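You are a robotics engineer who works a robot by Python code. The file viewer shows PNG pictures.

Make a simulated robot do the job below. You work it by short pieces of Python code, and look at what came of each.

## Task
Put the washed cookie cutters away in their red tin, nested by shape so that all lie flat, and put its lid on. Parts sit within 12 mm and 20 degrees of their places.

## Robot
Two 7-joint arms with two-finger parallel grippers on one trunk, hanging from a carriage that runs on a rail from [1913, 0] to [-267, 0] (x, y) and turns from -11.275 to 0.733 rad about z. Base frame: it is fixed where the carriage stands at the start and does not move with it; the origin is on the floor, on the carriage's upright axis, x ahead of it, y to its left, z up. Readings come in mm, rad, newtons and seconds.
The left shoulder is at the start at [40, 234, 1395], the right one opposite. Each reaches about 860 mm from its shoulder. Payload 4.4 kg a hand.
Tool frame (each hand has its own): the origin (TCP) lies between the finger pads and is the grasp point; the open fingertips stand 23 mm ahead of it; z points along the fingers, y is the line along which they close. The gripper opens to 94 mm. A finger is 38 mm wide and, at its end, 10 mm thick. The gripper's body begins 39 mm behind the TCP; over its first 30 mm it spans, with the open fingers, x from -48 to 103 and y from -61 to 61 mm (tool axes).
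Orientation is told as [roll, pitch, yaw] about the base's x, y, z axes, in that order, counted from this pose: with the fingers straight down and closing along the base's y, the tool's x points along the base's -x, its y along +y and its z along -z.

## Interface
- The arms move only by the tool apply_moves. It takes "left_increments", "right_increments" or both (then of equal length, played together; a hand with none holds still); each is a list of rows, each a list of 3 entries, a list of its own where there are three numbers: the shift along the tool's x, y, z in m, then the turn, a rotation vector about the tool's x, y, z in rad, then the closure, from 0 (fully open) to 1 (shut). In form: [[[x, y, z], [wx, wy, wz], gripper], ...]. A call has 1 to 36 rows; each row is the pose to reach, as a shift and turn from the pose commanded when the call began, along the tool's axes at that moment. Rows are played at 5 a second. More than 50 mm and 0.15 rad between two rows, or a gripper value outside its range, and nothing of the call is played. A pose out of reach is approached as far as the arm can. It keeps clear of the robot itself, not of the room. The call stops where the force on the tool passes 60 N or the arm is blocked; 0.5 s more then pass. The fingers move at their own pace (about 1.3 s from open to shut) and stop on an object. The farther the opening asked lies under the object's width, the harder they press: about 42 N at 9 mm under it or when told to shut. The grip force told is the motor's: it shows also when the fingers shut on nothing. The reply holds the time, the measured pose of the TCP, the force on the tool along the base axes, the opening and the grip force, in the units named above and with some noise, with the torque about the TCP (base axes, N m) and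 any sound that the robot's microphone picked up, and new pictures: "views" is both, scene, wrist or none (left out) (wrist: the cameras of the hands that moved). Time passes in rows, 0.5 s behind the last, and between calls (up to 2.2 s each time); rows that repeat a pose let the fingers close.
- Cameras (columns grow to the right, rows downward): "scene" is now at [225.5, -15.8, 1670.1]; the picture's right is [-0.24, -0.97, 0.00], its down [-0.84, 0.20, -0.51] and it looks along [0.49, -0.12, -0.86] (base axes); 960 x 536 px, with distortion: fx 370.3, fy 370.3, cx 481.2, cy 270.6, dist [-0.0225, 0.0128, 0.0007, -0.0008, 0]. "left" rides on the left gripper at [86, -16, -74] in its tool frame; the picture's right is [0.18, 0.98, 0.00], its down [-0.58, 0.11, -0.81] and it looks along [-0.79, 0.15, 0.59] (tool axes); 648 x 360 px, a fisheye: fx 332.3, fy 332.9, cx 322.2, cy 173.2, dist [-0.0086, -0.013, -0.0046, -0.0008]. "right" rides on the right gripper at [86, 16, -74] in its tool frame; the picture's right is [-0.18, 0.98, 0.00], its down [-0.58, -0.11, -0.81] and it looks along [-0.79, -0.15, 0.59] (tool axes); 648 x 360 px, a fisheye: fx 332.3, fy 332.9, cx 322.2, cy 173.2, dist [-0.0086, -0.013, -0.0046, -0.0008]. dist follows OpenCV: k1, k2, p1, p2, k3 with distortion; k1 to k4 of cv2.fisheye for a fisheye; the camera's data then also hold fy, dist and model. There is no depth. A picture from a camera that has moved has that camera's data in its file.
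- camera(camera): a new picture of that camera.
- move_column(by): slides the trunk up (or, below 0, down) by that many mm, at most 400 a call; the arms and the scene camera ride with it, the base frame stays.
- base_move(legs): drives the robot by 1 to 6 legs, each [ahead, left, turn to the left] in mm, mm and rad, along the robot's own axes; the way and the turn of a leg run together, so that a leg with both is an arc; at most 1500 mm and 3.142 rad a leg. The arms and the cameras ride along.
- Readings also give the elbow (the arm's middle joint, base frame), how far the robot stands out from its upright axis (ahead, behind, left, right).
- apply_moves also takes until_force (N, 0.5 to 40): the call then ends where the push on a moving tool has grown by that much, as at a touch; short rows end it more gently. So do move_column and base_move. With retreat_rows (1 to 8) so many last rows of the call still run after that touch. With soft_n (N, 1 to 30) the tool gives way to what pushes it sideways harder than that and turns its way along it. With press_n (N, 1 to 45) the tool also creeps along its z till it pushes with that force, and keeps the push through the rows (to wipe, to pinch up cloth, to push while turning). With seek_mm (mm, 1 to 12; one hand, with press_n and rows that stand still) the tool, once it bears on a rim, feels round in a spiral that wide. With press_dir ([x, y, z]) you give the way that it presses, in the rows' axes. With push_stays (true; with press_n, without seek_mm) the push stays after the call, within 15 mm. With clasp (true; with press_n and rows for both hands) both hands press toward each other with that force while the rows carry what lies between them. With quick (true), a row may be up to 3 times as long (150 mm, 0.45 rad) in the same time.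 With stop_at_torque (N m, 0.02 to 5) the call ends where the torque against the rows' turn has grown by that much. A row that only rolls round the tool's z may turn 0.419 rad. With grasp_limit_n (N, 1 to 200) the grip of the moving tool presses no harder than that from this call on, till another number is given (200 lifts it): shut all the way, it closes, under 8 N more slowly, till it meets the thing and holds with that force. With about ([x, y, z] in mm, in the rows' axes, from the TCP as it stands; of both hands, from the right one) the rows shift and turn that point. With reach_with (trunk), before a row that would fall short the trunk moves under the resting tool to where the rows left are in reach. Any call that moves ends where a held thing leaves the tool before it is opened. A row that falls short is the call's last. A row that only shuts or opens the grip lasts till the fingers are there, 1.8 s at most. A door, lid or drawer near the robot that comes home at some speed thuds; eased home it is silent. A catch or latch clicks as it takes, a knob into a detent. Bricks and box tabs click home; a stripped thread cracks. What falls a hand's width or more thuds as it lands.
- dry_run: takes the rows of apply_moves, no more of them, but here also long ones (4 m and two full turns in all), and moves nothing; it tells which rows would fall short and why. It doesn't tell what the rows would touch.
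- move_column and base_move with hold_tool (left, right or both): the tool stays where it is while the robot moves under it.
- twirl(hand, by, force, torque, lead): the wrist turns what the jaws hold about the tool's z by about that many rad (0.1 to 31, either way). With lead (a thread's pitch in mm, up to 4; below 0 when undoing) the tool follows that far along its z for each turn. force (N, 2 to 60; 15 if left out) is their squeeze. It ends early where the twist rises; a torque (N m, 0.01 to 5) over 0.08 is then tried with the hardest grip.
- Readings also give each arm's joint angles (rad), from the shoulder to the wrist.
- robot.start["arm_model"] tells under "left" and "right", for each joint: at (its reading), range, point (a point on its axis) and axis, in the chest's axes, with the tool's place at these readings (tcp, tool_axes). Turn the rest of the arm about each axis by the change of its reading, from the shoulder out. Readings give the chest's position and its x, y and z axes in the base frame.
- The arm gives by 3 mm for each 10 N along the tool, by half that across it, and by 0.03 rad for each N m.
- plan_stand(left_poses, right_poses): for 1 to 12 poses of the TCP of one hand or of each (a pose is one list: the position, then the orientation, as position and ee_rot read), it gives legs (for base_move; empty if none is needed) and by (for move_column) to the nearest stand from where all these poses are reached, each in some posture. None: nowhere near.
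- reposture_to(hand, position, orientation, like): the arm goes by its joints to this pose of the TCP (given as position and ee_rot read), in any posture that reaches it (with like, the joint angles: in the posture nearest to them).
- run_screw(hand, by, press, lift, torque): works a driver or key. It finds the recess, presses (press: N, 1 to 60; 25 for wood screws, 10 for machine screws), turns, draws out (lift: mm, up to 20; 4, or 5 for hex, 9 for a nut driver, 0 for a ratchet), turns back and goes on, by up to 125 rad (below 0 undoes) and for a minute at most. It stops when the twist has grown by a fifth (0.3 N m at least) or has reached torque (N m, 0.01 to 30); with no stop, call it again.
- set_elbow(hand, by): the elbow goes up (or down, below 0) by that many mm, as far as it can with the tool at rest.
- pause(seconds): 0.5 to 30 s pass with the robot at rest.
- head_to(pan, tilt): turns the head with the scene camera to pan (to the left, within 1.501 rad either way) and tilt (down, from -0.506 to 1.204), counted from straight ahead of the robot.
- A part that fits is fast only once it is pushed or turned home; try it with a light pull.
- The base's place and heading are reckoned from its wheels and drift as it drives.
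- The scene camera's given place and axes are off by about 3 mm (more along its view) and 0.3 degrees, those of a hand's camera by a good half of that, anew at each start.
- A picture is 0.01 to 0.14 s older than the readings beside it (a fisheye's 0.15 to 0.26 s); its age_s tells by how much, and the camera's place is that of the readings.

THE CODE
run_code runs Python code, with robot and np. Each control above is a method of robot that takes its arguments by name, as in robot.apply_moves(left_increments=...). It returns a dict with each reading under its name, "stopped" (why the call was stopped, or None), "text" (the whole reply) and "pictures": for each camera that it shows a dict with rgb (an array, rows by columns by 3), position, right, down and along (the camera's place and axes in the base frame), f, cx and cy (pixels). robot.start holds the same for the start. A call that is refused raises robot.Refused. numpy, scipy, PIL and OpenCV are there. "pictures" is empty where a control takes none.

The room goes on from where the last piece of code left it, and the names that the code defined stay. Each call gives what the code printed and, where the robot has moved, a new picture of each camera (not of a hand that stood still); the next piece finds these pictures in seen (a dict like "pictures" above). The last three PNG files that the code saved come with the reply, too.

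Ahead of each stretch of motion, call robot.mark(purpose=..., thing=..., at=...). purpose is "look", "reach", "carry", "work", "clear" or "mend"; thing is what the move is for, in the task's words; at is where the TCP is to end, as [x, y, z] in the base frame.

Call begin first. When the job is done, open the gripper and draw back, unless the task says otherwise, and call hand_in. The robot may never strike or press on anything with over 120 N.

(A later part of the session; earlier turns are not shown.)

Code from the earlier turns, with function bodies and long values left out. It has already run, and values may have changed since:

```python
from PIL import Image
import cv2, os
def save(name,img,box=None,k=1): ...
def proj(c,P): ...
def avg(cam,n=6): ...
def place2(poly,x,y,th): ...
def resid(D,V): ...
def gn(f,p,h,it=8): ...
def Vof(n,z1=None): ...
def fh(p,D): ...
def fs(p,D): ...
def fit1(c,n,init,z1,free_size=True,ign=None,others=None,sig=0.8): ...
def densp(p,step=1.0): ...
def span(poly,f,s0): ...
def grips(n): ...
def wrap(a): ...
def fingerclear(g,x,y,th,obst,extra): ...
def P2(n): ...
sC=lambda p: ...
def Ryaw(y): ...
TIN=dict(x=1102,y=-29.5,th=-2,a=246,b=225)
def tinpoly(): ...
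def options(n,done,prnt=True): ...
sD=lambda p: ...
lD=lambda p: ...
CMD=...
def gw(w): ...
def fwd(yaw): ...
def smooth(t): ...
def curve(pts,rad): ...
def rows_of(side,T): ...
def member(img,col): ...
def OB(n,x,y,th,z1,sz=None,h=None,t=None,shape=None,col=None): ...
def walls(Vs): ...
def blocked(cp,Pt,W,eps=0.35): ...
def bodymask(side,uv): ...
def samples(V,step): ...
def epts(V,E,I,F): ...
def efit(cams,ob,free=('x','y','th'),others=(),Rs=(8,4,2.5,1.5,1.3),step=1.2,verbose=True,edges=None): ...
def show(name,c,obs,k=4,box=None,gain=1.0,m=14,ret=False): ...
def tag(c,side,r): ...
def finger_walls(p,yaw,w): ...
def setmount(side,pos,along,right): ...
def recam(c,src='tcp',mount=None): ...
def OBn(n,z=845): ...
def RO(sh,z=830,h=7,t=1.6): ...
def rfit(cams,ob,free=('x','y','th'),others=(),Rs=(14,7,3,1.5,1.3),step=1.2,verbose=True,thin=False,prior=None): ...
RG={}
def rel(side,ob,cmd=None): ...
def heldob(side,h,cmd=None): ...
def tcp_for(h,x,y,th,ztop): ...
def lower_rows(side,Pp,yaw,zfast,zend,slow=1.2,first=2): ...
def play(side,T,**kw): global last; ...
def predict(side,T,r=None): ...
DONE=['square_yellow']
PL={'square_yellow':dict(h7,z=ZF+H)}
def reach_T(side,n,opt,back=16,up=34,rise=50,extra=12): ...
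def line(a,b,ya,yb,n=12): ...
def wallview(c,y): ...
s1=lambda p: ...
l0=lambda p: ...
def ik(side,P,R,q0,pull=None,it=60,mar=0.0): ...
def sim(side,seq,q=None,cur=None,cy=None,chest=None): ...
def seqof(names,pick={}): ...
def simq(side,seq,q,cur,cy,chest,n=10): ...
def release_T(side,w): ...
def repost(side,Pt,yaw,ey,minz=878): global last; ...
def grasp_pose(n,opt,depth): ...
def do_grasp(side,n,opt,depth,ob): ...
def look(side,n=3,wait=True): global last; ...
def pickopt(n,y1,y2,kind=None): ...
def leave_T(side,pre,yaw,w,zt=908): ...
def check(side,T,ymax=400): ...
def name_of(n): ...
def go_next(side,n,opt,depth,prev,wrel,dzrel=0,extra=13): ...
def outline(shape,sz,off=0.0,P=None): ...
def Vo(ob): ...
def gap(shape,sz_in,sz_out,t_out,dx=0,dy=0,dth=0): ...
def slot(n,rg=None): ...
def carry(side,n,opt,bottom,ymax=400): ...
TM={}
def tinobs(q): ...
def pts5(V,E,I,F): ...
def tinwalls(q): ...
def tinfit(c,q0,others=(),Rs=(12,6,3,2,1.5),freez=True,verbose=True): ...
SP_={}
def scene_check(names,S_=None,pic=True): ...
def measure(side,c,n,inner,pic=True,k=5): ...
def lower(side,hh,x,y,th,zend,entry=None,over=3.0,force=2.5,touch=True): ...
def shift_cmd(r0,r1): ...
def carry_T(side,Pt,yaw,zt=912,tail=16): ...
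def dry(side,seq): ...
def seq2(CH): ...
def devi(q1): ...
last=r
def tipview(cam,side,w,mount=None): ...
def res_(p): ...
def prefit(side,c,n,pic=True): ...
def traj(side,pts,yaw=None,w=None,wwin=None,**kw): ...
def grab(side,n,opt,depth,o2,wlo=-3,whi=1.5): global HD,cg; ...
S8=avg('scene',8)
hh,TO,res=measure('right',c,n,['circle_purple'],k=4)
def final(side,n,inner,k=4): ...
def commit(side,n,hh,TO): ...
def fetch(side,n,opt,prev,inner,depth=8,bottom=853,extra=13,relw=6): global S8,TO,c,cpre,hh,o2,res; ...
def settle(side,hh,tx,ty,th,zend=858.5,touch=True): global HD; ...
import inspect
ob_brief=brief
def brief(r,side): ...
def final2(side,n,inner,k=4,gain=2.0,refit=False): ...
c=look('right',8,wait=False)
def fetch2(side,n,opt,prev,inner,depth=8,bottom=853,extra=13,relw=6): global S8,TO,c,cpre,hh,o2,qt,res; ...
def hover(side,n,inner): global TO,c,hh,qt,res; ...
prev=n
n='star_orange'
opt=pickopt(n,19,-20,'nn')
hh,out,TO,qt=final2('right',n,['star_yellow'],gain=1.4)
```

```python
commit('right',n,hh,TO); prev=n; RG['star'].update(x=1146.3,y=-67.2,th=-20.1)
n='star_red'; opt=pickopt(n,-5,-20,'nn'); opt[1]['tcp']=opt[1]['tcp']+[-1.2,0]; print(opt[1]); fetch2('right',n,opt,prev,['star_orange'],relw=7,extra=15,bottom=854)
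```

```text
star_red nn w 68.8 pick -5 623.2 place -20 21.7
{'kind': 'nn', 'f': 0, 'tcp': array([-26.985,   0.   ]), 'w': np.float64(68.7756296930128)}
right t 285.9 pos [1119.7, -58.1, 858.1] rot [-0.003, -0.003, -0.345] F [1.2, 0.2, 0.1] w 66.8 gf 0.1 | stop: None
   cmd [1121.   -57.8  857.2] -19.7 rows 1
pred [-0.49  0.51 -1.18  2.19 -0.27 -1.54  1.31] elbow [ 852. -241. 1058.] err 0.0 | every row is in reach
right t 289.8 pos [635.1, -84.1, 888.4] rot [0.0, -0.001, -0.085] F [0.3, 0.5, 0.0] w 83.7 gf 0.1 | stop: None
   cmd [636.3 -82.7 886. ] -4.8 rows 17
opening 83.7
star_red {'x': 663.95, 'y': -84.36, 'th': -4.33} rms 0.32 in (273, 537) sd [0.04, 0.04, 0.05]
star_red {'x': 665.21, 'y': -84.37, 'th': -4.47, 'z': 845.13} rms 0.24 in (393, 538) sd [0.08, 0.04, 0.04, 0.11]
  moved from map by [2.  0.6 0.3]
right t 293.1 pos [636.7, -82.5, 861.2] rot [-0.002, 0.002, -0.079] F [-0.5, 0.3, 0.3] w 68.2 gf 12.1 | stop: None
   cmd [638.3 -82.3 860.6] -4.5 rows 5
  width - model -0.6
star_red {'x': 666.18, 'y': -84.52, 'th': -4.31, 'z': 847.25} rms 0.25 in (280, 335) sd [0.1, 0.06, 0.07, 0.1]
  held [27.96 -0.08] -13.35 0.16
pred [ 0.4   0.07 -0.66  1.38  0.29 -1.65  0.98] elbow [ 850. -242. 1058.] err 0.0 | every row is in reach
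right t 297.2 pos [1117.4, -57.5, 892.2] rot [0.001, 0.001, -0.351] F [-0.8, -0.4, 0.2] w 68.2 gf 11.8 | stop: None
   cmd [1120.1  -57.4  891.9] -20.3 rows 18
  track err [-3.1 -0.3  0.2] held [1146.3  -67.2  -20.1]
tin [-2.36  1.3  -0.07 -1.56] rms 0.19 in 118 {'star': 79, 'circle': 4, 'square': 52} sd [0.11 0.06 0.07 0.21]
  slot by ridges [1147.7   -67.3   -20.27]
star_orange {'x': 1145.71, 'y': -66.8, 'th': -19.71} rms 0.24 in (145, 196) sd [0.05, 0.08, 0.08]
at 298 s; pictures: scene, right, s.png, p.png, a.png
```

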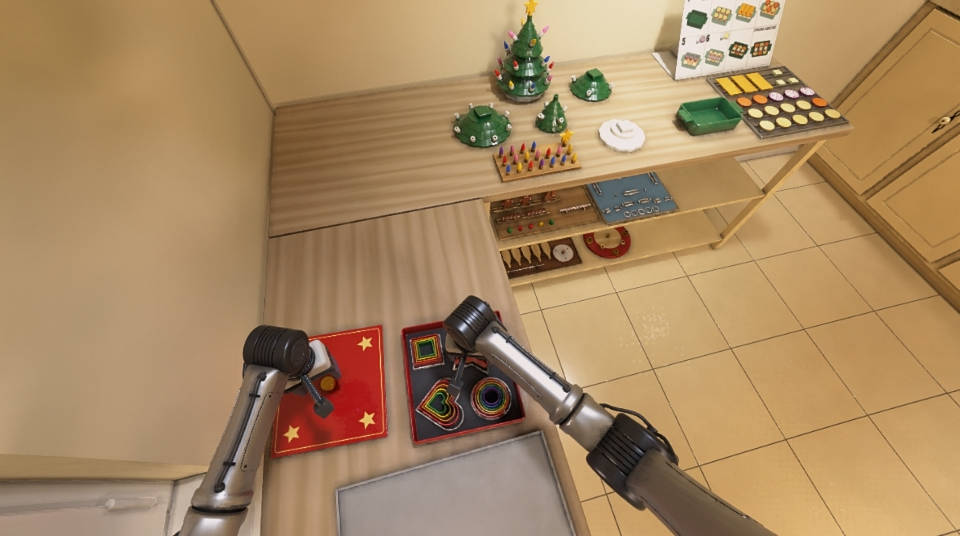

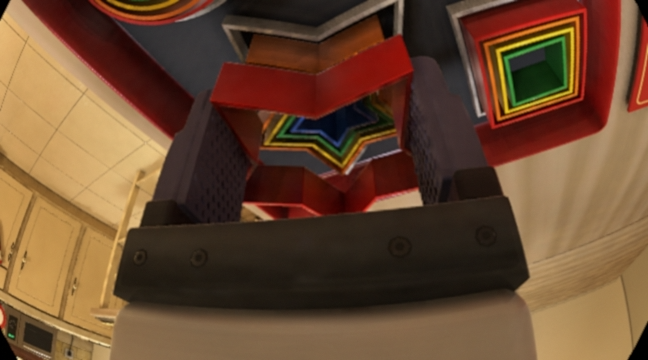

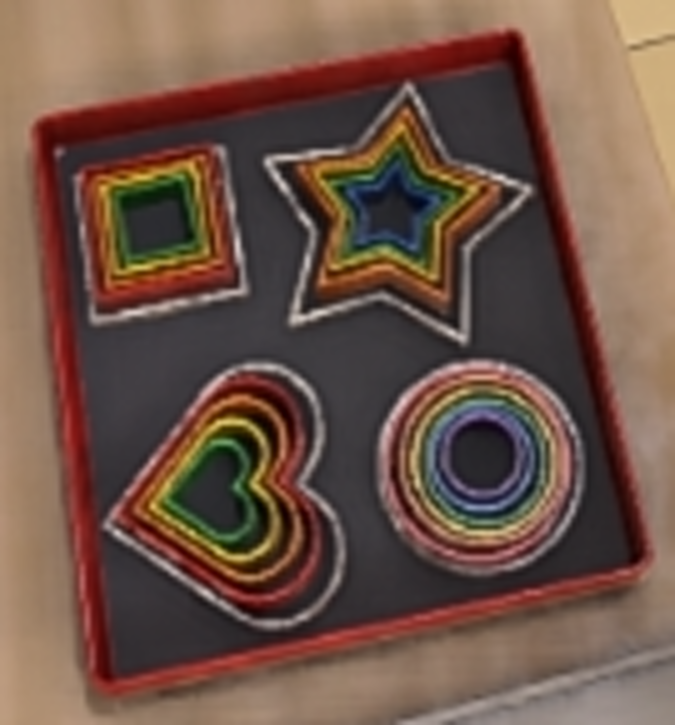

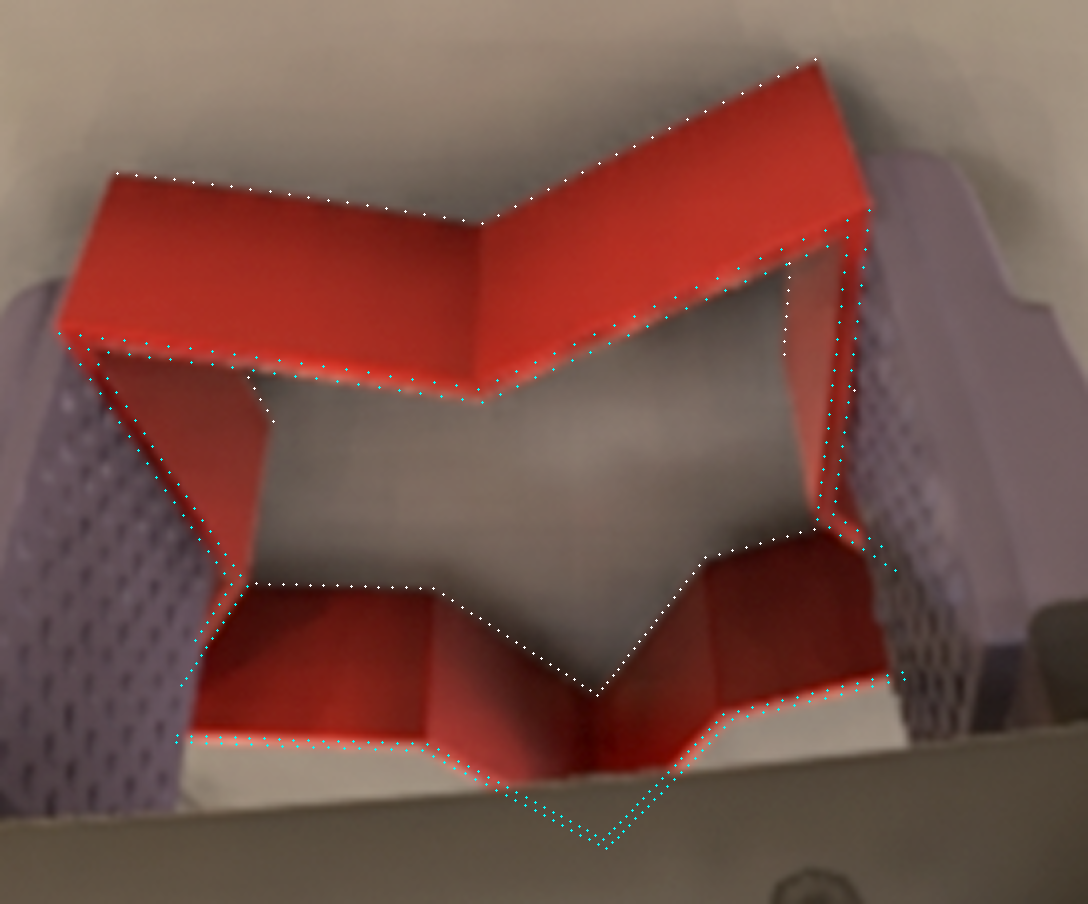

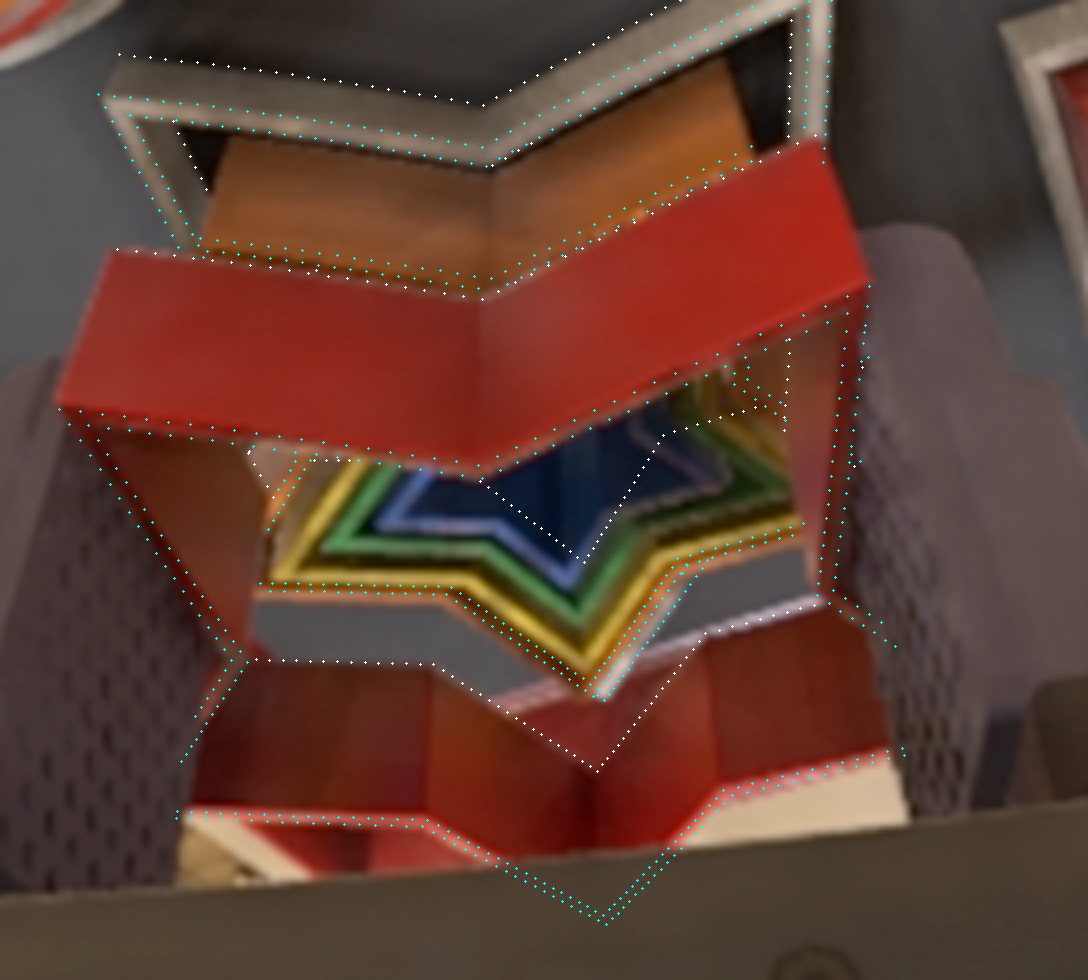

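```python
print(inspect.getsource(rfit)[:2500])
print({k:ob_brief(v) for k,v in TM.items()})
_=scene_check(['star_blue','star_green','star_yellow','star_orange'],S_=S8,pic=False)
_=scene_check(['circle_yellow','circle_orange','circle_red','square_red','heart_red'],S_=S8,pic=False)
rs=rfit(S8,TM['star'],Rs=(1.5,1.5,1.2,1.2)); print(ob_brief(rs))
oth=[hh]+[v for k_,v in PL.items() if k_!='star_orange']
t=efit(c,res[0],free=('x','y','th','z'),others=oth,Rs=(1.5,1.3,1.3))
for m in ('star_yellow','star_green','star_orange'):
    try:
        t=rfit(c,dict(PL[m],x=1146.5,y=-67,z=844.5),free=('x','y','th','z'),others=[hh],Rs=(2,1.5,1.3)); 
    except Exception as e: print(e)
show('s.png',S8,[SP_['star_orange'],rs],k=14,box=(440,315,510,380))
```

```text
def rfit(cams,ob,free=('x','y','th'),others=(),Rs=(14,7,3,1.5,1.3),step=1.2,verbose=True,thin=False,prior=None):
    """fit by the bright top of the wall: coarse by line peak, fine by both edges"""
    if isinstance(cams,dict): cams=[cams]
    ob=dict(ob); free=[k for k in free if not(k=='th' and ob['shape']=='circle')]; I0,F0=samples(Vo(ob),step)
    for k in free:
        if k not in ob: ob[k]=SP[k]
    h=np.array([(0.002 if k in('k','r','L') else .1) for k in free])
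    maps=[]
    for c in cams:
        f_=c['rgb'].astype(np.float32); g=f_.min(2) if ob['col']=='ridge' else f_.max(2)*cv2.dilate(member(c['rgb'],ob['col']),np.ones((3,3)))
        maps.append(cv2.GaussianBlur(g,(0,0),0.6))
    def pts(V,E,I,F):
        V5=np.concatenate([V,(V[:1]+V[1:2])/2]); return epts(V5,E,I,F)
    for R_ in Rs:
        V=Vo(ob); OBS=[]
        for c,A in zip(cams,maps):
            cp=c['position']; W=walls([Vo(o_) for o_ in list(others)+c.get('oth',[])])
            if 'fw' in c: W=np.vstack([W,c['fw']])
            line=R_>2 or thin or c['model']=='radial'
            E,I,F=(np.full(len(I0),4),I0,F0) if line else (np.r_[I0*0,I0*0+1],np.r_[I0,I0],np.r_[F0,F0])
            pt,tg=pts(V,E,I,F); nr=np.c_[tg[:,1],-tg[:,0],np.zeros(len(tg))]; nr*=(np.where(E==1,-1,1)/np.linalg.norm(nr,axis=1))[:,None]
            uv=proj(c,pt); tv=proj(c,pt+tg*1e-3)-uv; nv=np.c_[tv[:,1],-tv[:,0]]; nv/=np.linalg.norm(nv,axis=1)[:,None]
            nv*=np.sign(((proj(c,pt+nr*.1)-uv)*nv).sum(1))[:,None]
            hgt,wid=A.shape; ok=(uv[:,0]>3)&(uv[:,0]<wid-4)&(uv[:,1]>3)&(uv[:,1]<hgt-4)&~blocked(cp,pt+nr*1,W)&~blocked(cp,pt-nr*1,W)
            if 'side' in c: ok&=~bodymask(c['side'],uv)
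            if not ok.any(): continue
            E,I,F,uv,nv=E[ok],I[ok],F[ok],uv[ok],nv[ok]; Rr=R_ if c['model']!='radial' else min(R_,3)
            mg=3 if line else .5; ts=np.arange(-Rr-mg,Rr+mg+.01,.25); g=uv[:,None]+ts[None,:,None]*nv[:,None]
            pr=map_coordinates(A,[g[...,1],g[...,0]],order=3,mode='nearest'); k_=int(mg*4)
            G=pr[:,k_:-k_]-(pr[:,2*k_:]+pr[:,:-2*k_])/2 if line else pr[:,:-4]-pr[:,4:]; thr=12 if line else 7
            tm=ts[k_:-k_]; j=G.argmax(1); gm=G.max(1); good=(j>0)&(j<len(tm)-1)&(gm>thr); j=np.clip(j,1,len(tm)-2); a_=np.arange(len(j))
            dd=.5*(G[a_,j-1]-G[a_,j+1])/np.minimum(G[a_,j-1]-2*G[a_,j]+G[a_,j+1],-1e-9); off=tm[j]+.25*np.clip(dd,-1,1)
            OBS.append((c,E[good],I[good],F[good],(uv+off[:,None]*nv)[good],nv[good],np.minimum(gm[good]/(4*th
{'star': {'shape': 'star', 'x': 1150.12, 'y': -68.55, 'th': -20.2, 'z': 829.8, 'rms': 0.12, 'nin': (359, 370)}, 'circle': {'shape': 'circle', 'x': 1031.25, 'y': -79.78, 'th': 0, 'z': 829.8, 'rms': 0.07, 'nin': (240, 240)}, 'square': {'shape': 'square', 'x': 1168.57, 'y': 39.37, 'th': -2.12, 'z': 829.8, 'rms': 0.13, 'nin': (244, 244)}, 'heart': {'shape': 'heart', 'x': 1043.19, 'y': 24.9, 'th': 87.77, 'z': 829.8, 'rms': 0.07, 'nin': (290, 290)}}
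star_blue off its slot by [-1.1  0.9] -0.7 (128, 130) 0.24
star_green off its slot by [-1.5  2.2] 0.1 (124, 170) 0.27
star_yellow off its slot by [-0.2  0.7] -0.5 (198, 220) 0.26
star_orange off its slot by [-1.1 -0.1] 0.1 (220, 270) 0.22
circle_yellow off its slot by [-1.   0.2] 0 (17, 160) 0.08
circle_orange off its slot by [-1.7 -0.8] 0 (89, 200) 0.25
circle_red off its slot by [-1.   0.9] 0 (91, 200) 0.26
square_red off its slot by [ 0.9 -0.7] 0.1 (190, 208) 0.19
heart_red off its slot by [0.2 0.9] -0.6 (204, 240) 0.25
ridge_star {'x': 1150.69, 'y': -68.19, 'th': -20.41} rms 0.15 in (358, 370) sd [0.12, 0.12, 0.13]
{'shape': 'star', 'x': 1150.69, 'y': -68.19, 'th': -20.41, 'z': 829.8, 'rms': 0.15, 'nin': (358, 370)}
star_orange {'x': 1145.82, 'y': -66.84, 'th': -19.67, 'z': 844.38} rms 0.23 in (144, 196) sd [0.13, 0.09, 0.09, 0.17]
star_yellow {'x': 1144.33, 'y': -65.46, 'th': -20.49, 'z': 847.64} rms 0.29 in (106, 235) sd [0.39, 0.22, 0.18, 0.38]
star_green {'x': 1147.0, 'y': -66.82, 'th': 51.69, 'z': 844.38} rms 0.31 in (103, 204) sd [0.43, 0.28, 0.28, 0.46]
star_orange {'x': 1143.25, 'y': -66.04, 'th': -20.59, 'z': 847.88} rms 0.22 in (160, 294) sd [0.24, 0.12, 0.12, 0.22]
at 298 s; pictures: s.png
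```

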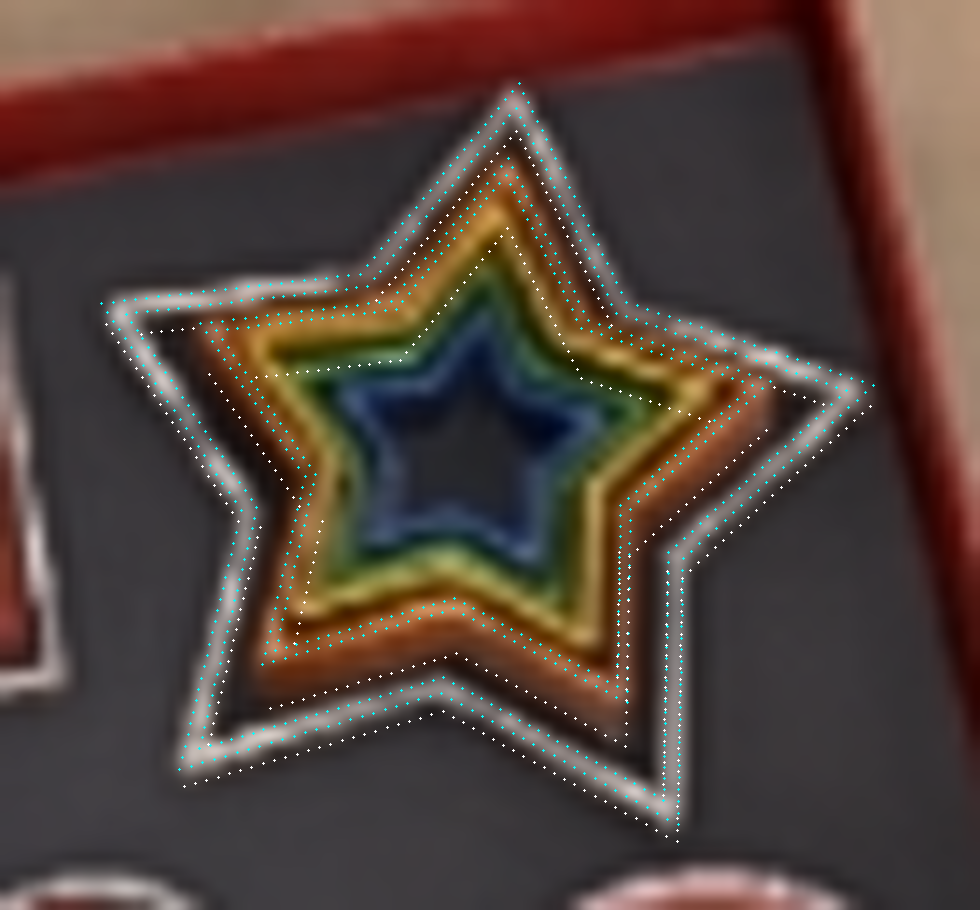

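```python
r=lower('right',hh,1146.0,-67.2,-20.05,858.6,entry=883)
hh,out,TO,qt=final2('right',n,['star_orange'],gain=1.4)
```

```text
shift [-0.3 -0. ] turn 0.05
right t 301.2 pos [1119.9, -58.5, 859.7] rot [-0.001, 0.001, -0.351] F [-1.4, -0.1, 0.4] w 68.2 gf 12.1 | stop: stopped in row 15 (right hand): the force on the tool changed by as much as was asked; the commanded pose now lies on the row's line, as far along as the tool got
   cmd [1119.8  -57.5  859.7] -20.2 rows 15
tin [-3.45  1.63 -0.07 -0.05] rms 0.2 in 100 {'star': 68, 'circle': 14, 'square': 35} sd [0.1  0.07 0.07 0.15]
  ridge [1146.62  -66.98  -20.27] off ridge slot [-0.6 -0.2  0.2] tops 846.3 846.0
star_orange {'x': 1146.05, 'y': -67.8, 'th': -20.27} rms 0.19 in (104, 174) sd [0.08, 0.11, 0.18]
  off star_orange [-0.   0.6  0.2]
at 301 s; pictures: scene, right, a.png
```

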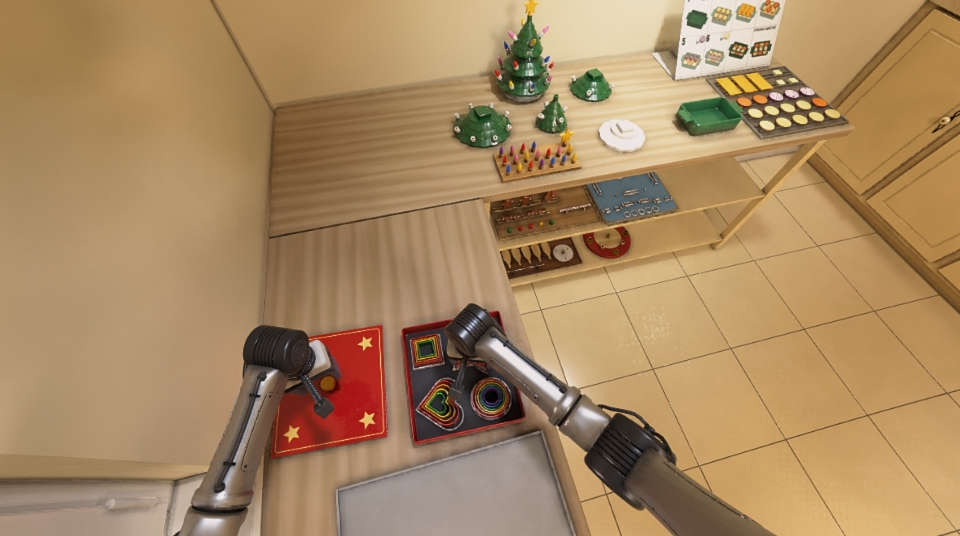

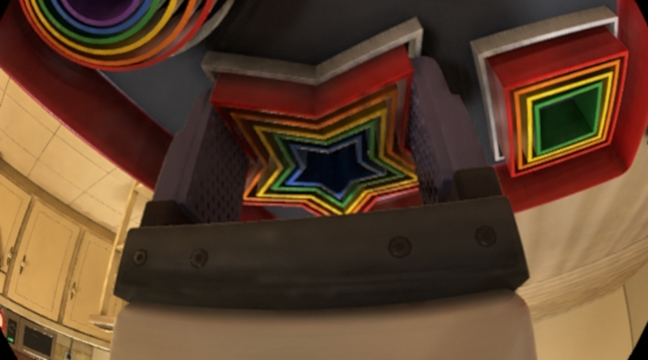

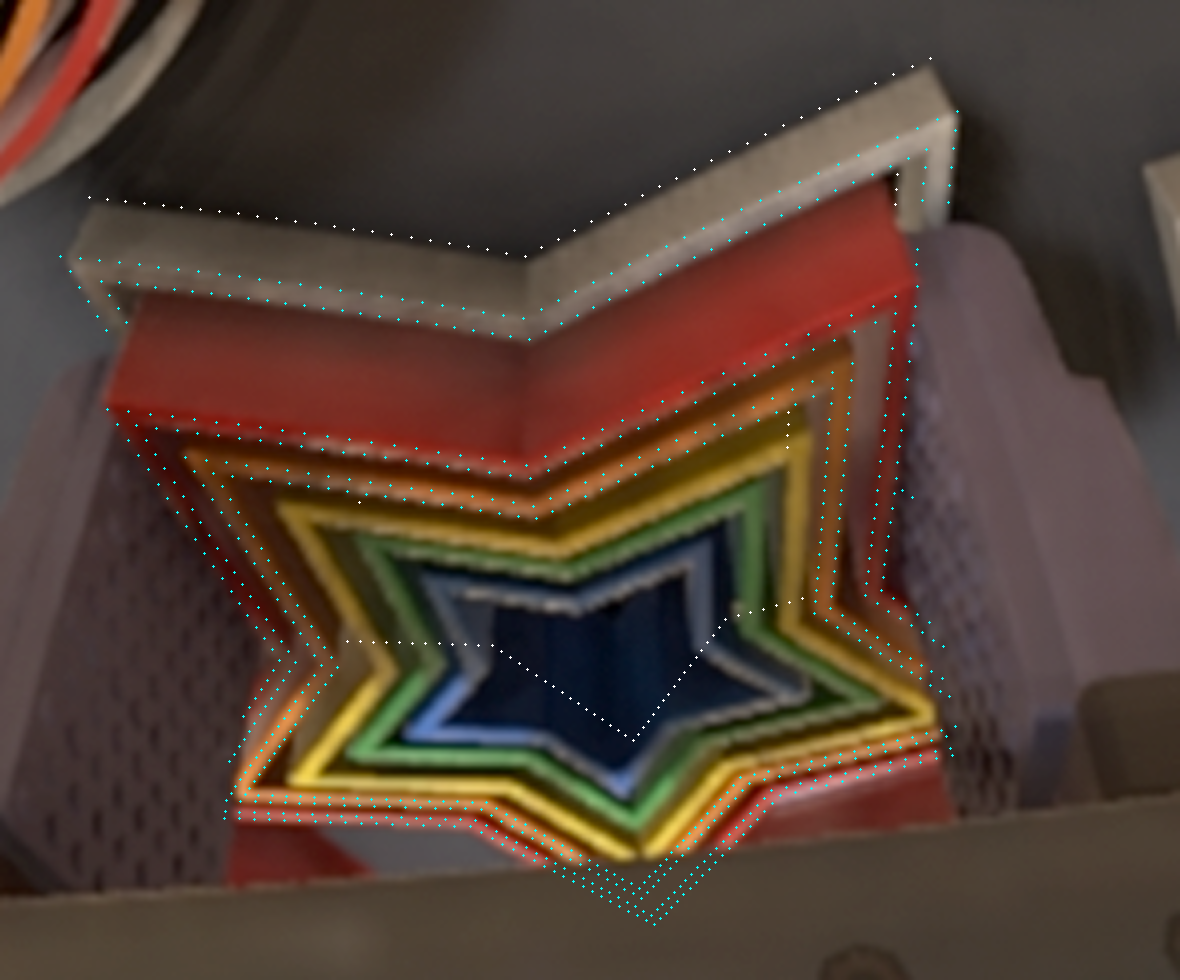

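```python
commit('right',n,hh,TO); prev=n
print(TIN)
```

```text
{'x': 1093.6, 'y': -23.3, 'th': -2.2, 'a': 246, 'b': 226}
at 301 s; pictures: none, as the robot has not moved
```

```python
def simcam(side,p,yaw):
    d=dict(c); d['cmd']=dict(p=np.array(p,float),yaw=yaw); d['side']=side; return recam(d,'cmd')
def rect(x,y,th,a,b,z,step=4): 
    q=densp(place2(np.array([[a,b],[-a,b],[-a,-b],[a,-b]])/2,x,y,np.radians(th)),step); return np.c_[q,np.full(len(q),z)]
ims=[]
for p,yaw in [((920,-215,965),35),((930,-230,940),45),((900,-200,1000),30),((960,-240,960),60),((930,-200,930),10),((1000,-250,950),0)]:
    sc=simcam('right',p,yaw); im=(c['rgb']*0.5).astype(np.uint8)
    for P_,col in ((rect(1093.6,-23.3,-2.2,252,232,853),(255,255,0)),(rect(1093.6,-23.3,-2.2,252,232,818),(0,255,255)),(rect(1135.5,260,-4,255,236,825),(0,255,0))):
        for u in proj(sc,P_): cv2.circle(im,(int(u[0]),int(u[1])),1,col,-1)
    cv2.putText(im,str((p,yaw)),(150,340),0,.6,(255,255,255)); ims.append(im)
Image.fromarray(np.vstack([np.hstack(ims[i:i+2]) for i in (0,2,4)])).save('a.png')
S9=avg('scene',10); save('s.png',S9['rgb'],(255,310,400,470),7)
cl=look('left',8,wait=False); Image.fromarray(cv2.resize(cl['rgb'],None,fx=2,fy=2,interpolation=cv2.INTER_CUBIC)).save('p.png')
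```

```text
at 301 s; pictures: a.png, s.png, p.png
```

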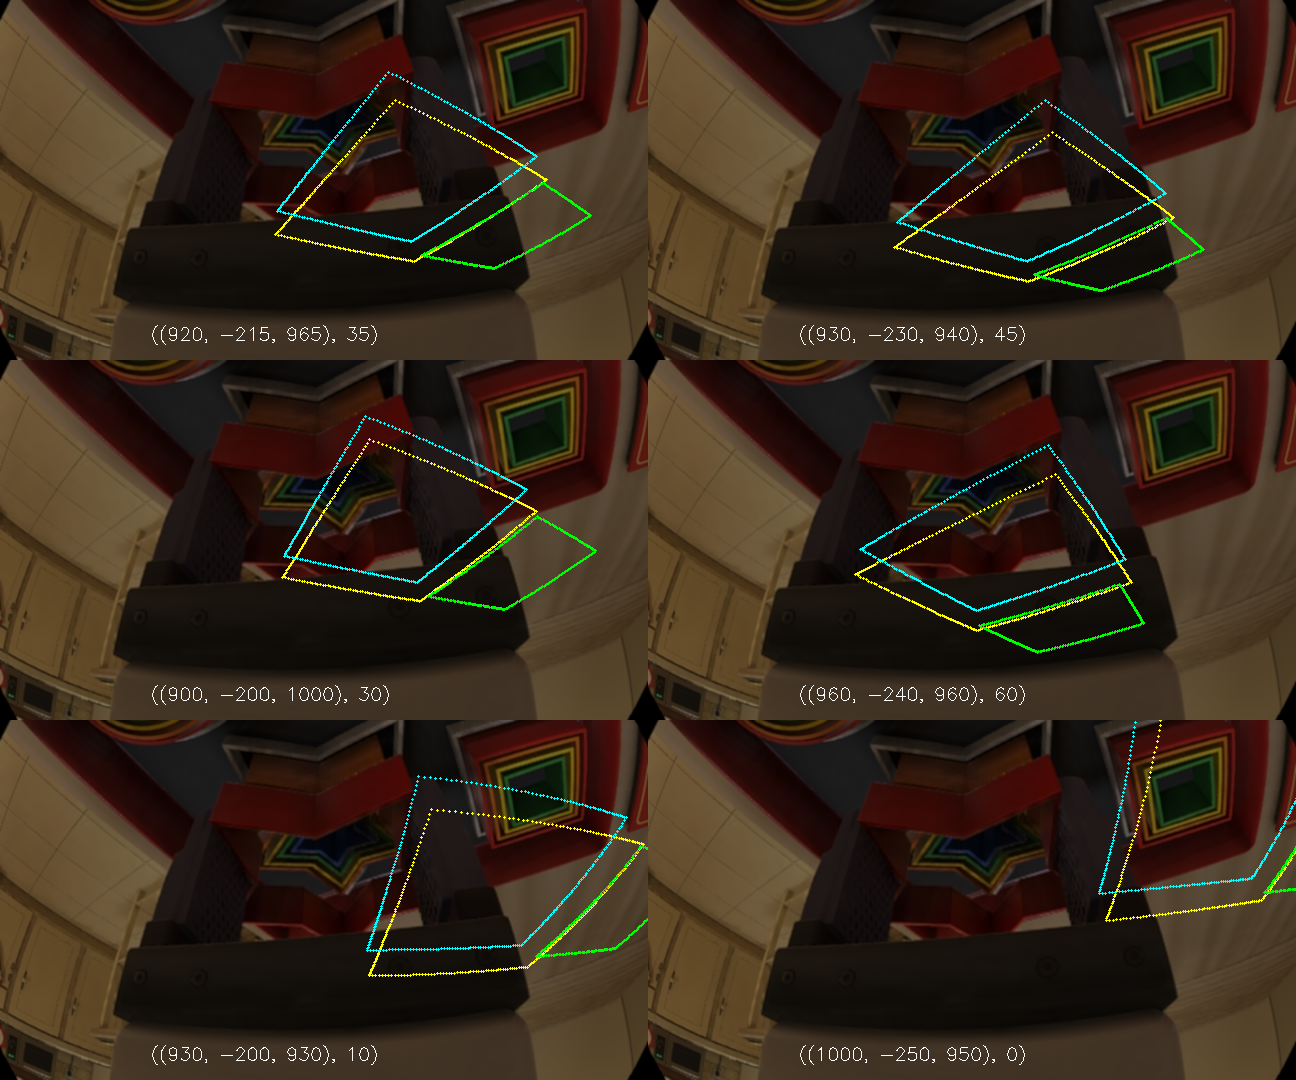

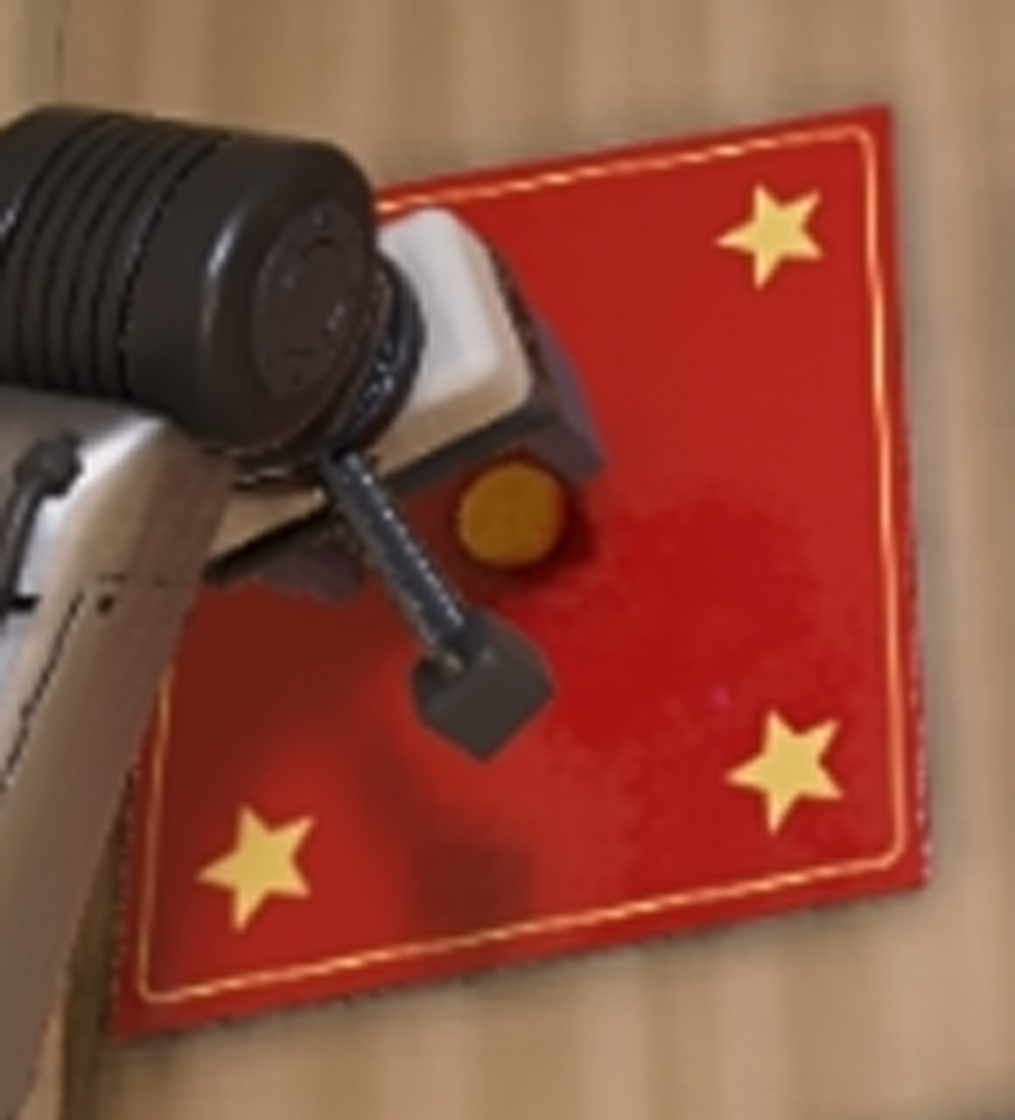

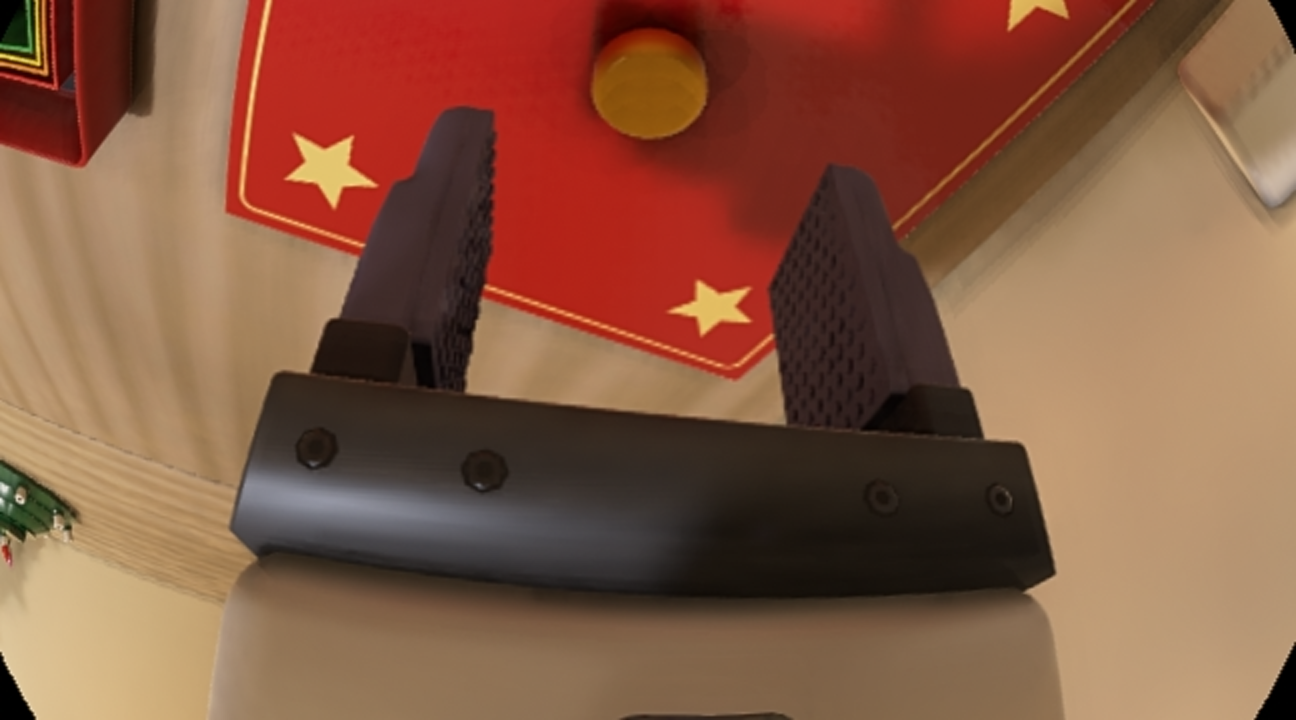

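```python
side='right'; cm=CMD[side]; p0=cm['p'].copy(); park=np.array([915,-205,950.])
robot.mark(purpose='clear',thing=name_of('star_red'),at=park.tolist())
play(side,[(p0,cm['yaw'],gw(last['right_gripper_width']+7.5))])
T=traj(side,[np.r_[p0[:2],935],park],yaw=30,w=94,rad=[(45,60)],ywin=(35,0),wwin=(40,0)); check(side,T); r=play(side,T)
cr=look('right',8); S9=avg('scene',12); save('s.png',S9['rgb'],(395,305,530,450),7)
Image.fromarray(cv2.resize(cr['rgb'],None,fx=2,fy=2,interpolation=cv2.INTER_CUBIC)).save('p.png')
```

```text
right t 301.9 pos [1119.9, -58.6, 859.6] rot [-0.001, 0.001, -0.351] F [0.4, 0.2, -0.5] w 75.3 gf 0.1 | stop: None
   cmd [1119.8  -57.5  859.7] -20.2 rows 1
pred [ 0.04  0.72 -0.77  2.23  0.53 -1.69  0.44] elbow [ 850. -239. 1057.] err 0.0 | every row is in reach
right t 305.3 pos [914.5, -206.5, 949.7] rot [0.0, -0.004, 0.526] F [0.8, -0.4, -0.6] w 94.0 gf 0.0 | stop: None
   cmd [ 915. -205.  950.] 30.0 rows 15
at 306 s; pictures: scene, right, s.png, p.png
```

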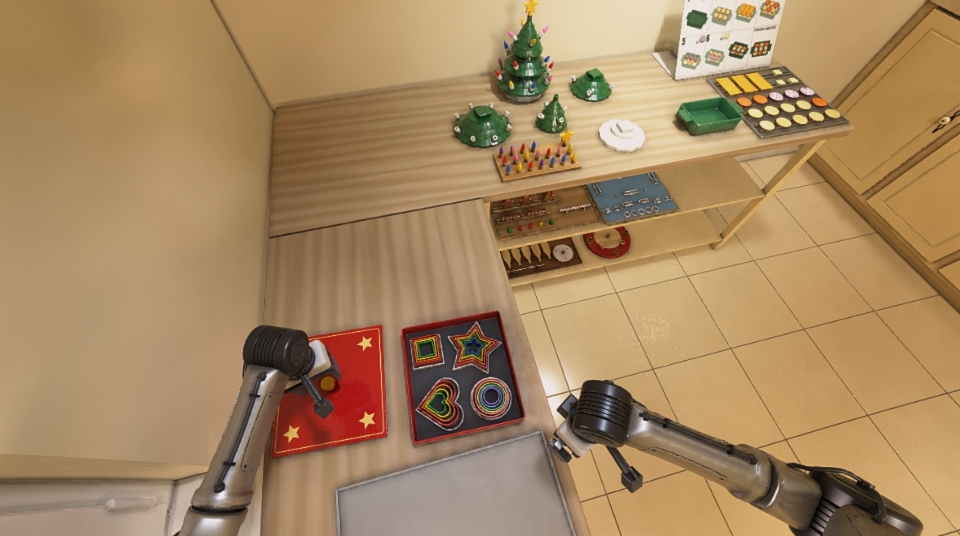

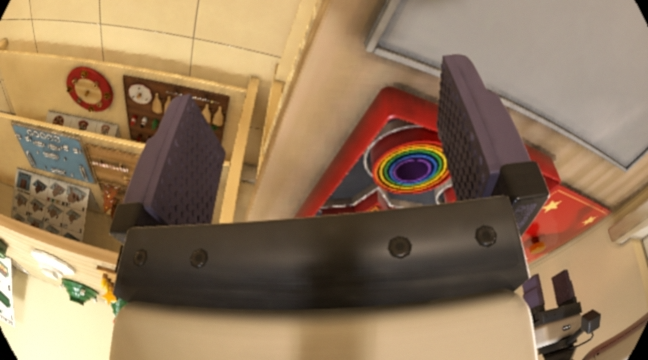

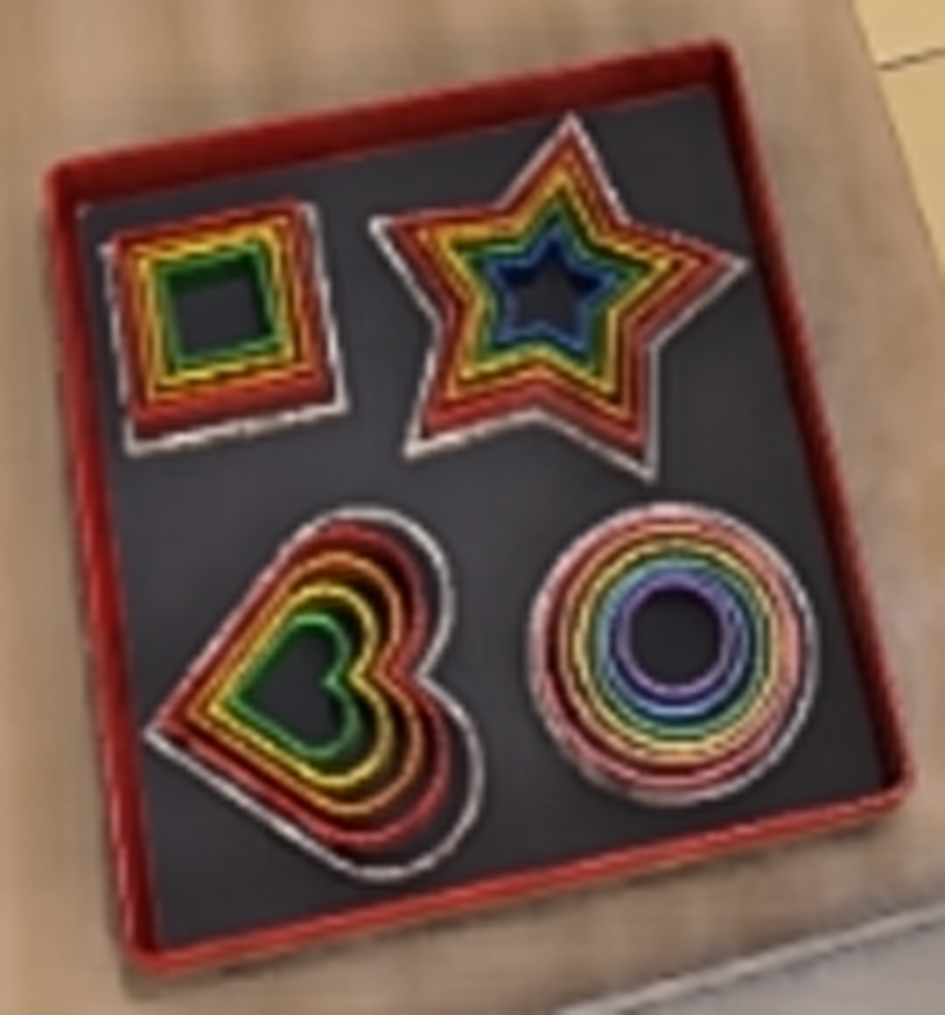

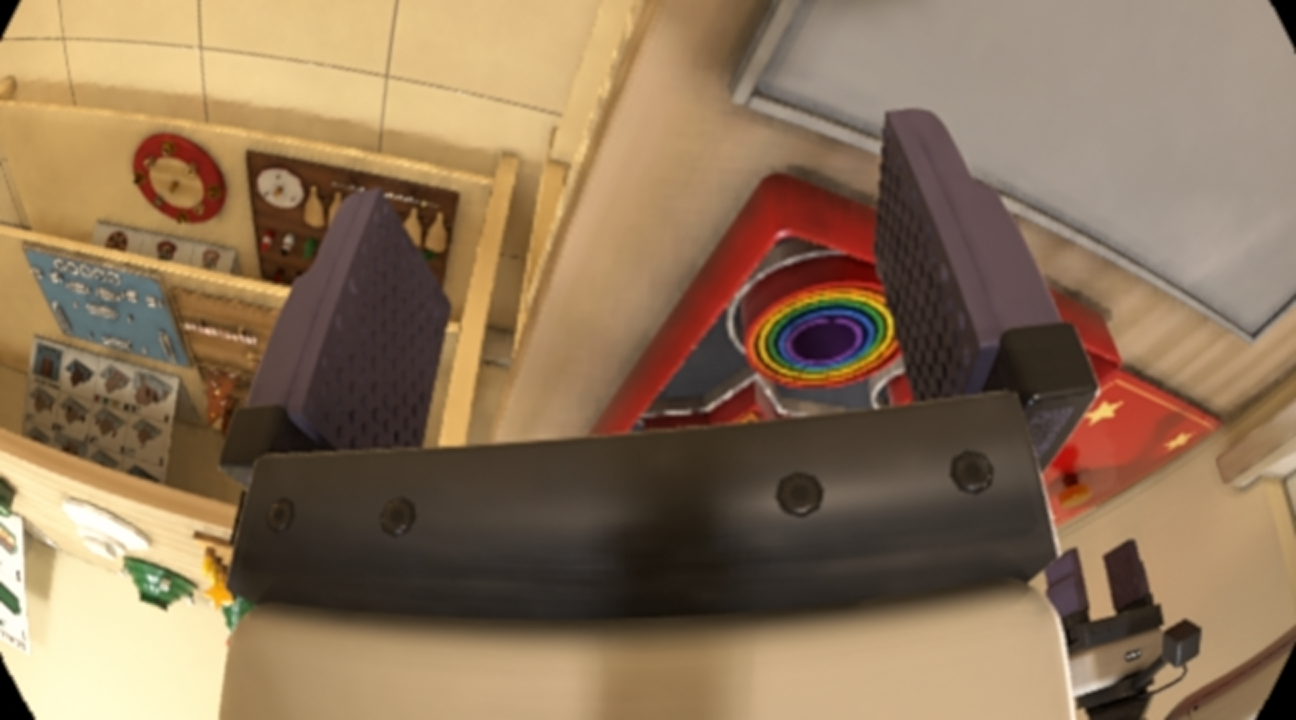

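```python
pics=[(k,v) for k,v in globals().items() if isinstance(v,dict) and 'rgb' in v and v['rgb'].shape[1]==960]
for k,v in pics: print(k,np.round(v['position']),np.round(v['along'],2))
st=robot.start['pictures']['scene']; Image.fromarray(cv2.resize(st['rgb'],None,fx=1.5,fy=1.5,interpolation=cv2.INTER_CUBIC)).save('a.png')
```

```text
S0 [ 226.  -16. 1670.] [ 0.49 -0.12 -0.86]
_ [ 868.  -17. 1669.] [ 0.49 -0.12 -0.86]
S1 [ 226.  -16. 1670.] [ 0.49 -0.12 -0.86]
S2 [ 226.  -16. 1670.] [ 0.49 -0.12 -0.86]
S3 [ 867.  -17. 1670.] [ 0.49 -0.12 -0.86]
S4 [ 868.  -17. 1669.] [ 0.49 -0.12 -0.86]
S5 [ 868.  -17. 1669.] [ 0.49 -0.12 -0.86]
S_ [ 868.  -17. 1669.] [ 0.49 -0.12 -0.86]
S6 [ 868.  -17. 1670.] [ 0.49 -0.12 -0.86]
S7 [ 868.  -17. 1670.] [ 0.49 -0.12 -0.86]
S8 [ 868.  -17. 1669.] [ 0.49 -0.12 -0.86]
S9 [ 868.  -17. 1668.] [ 0.49 -0.12 -0.86]
at 306 s; pictures: a.png
```

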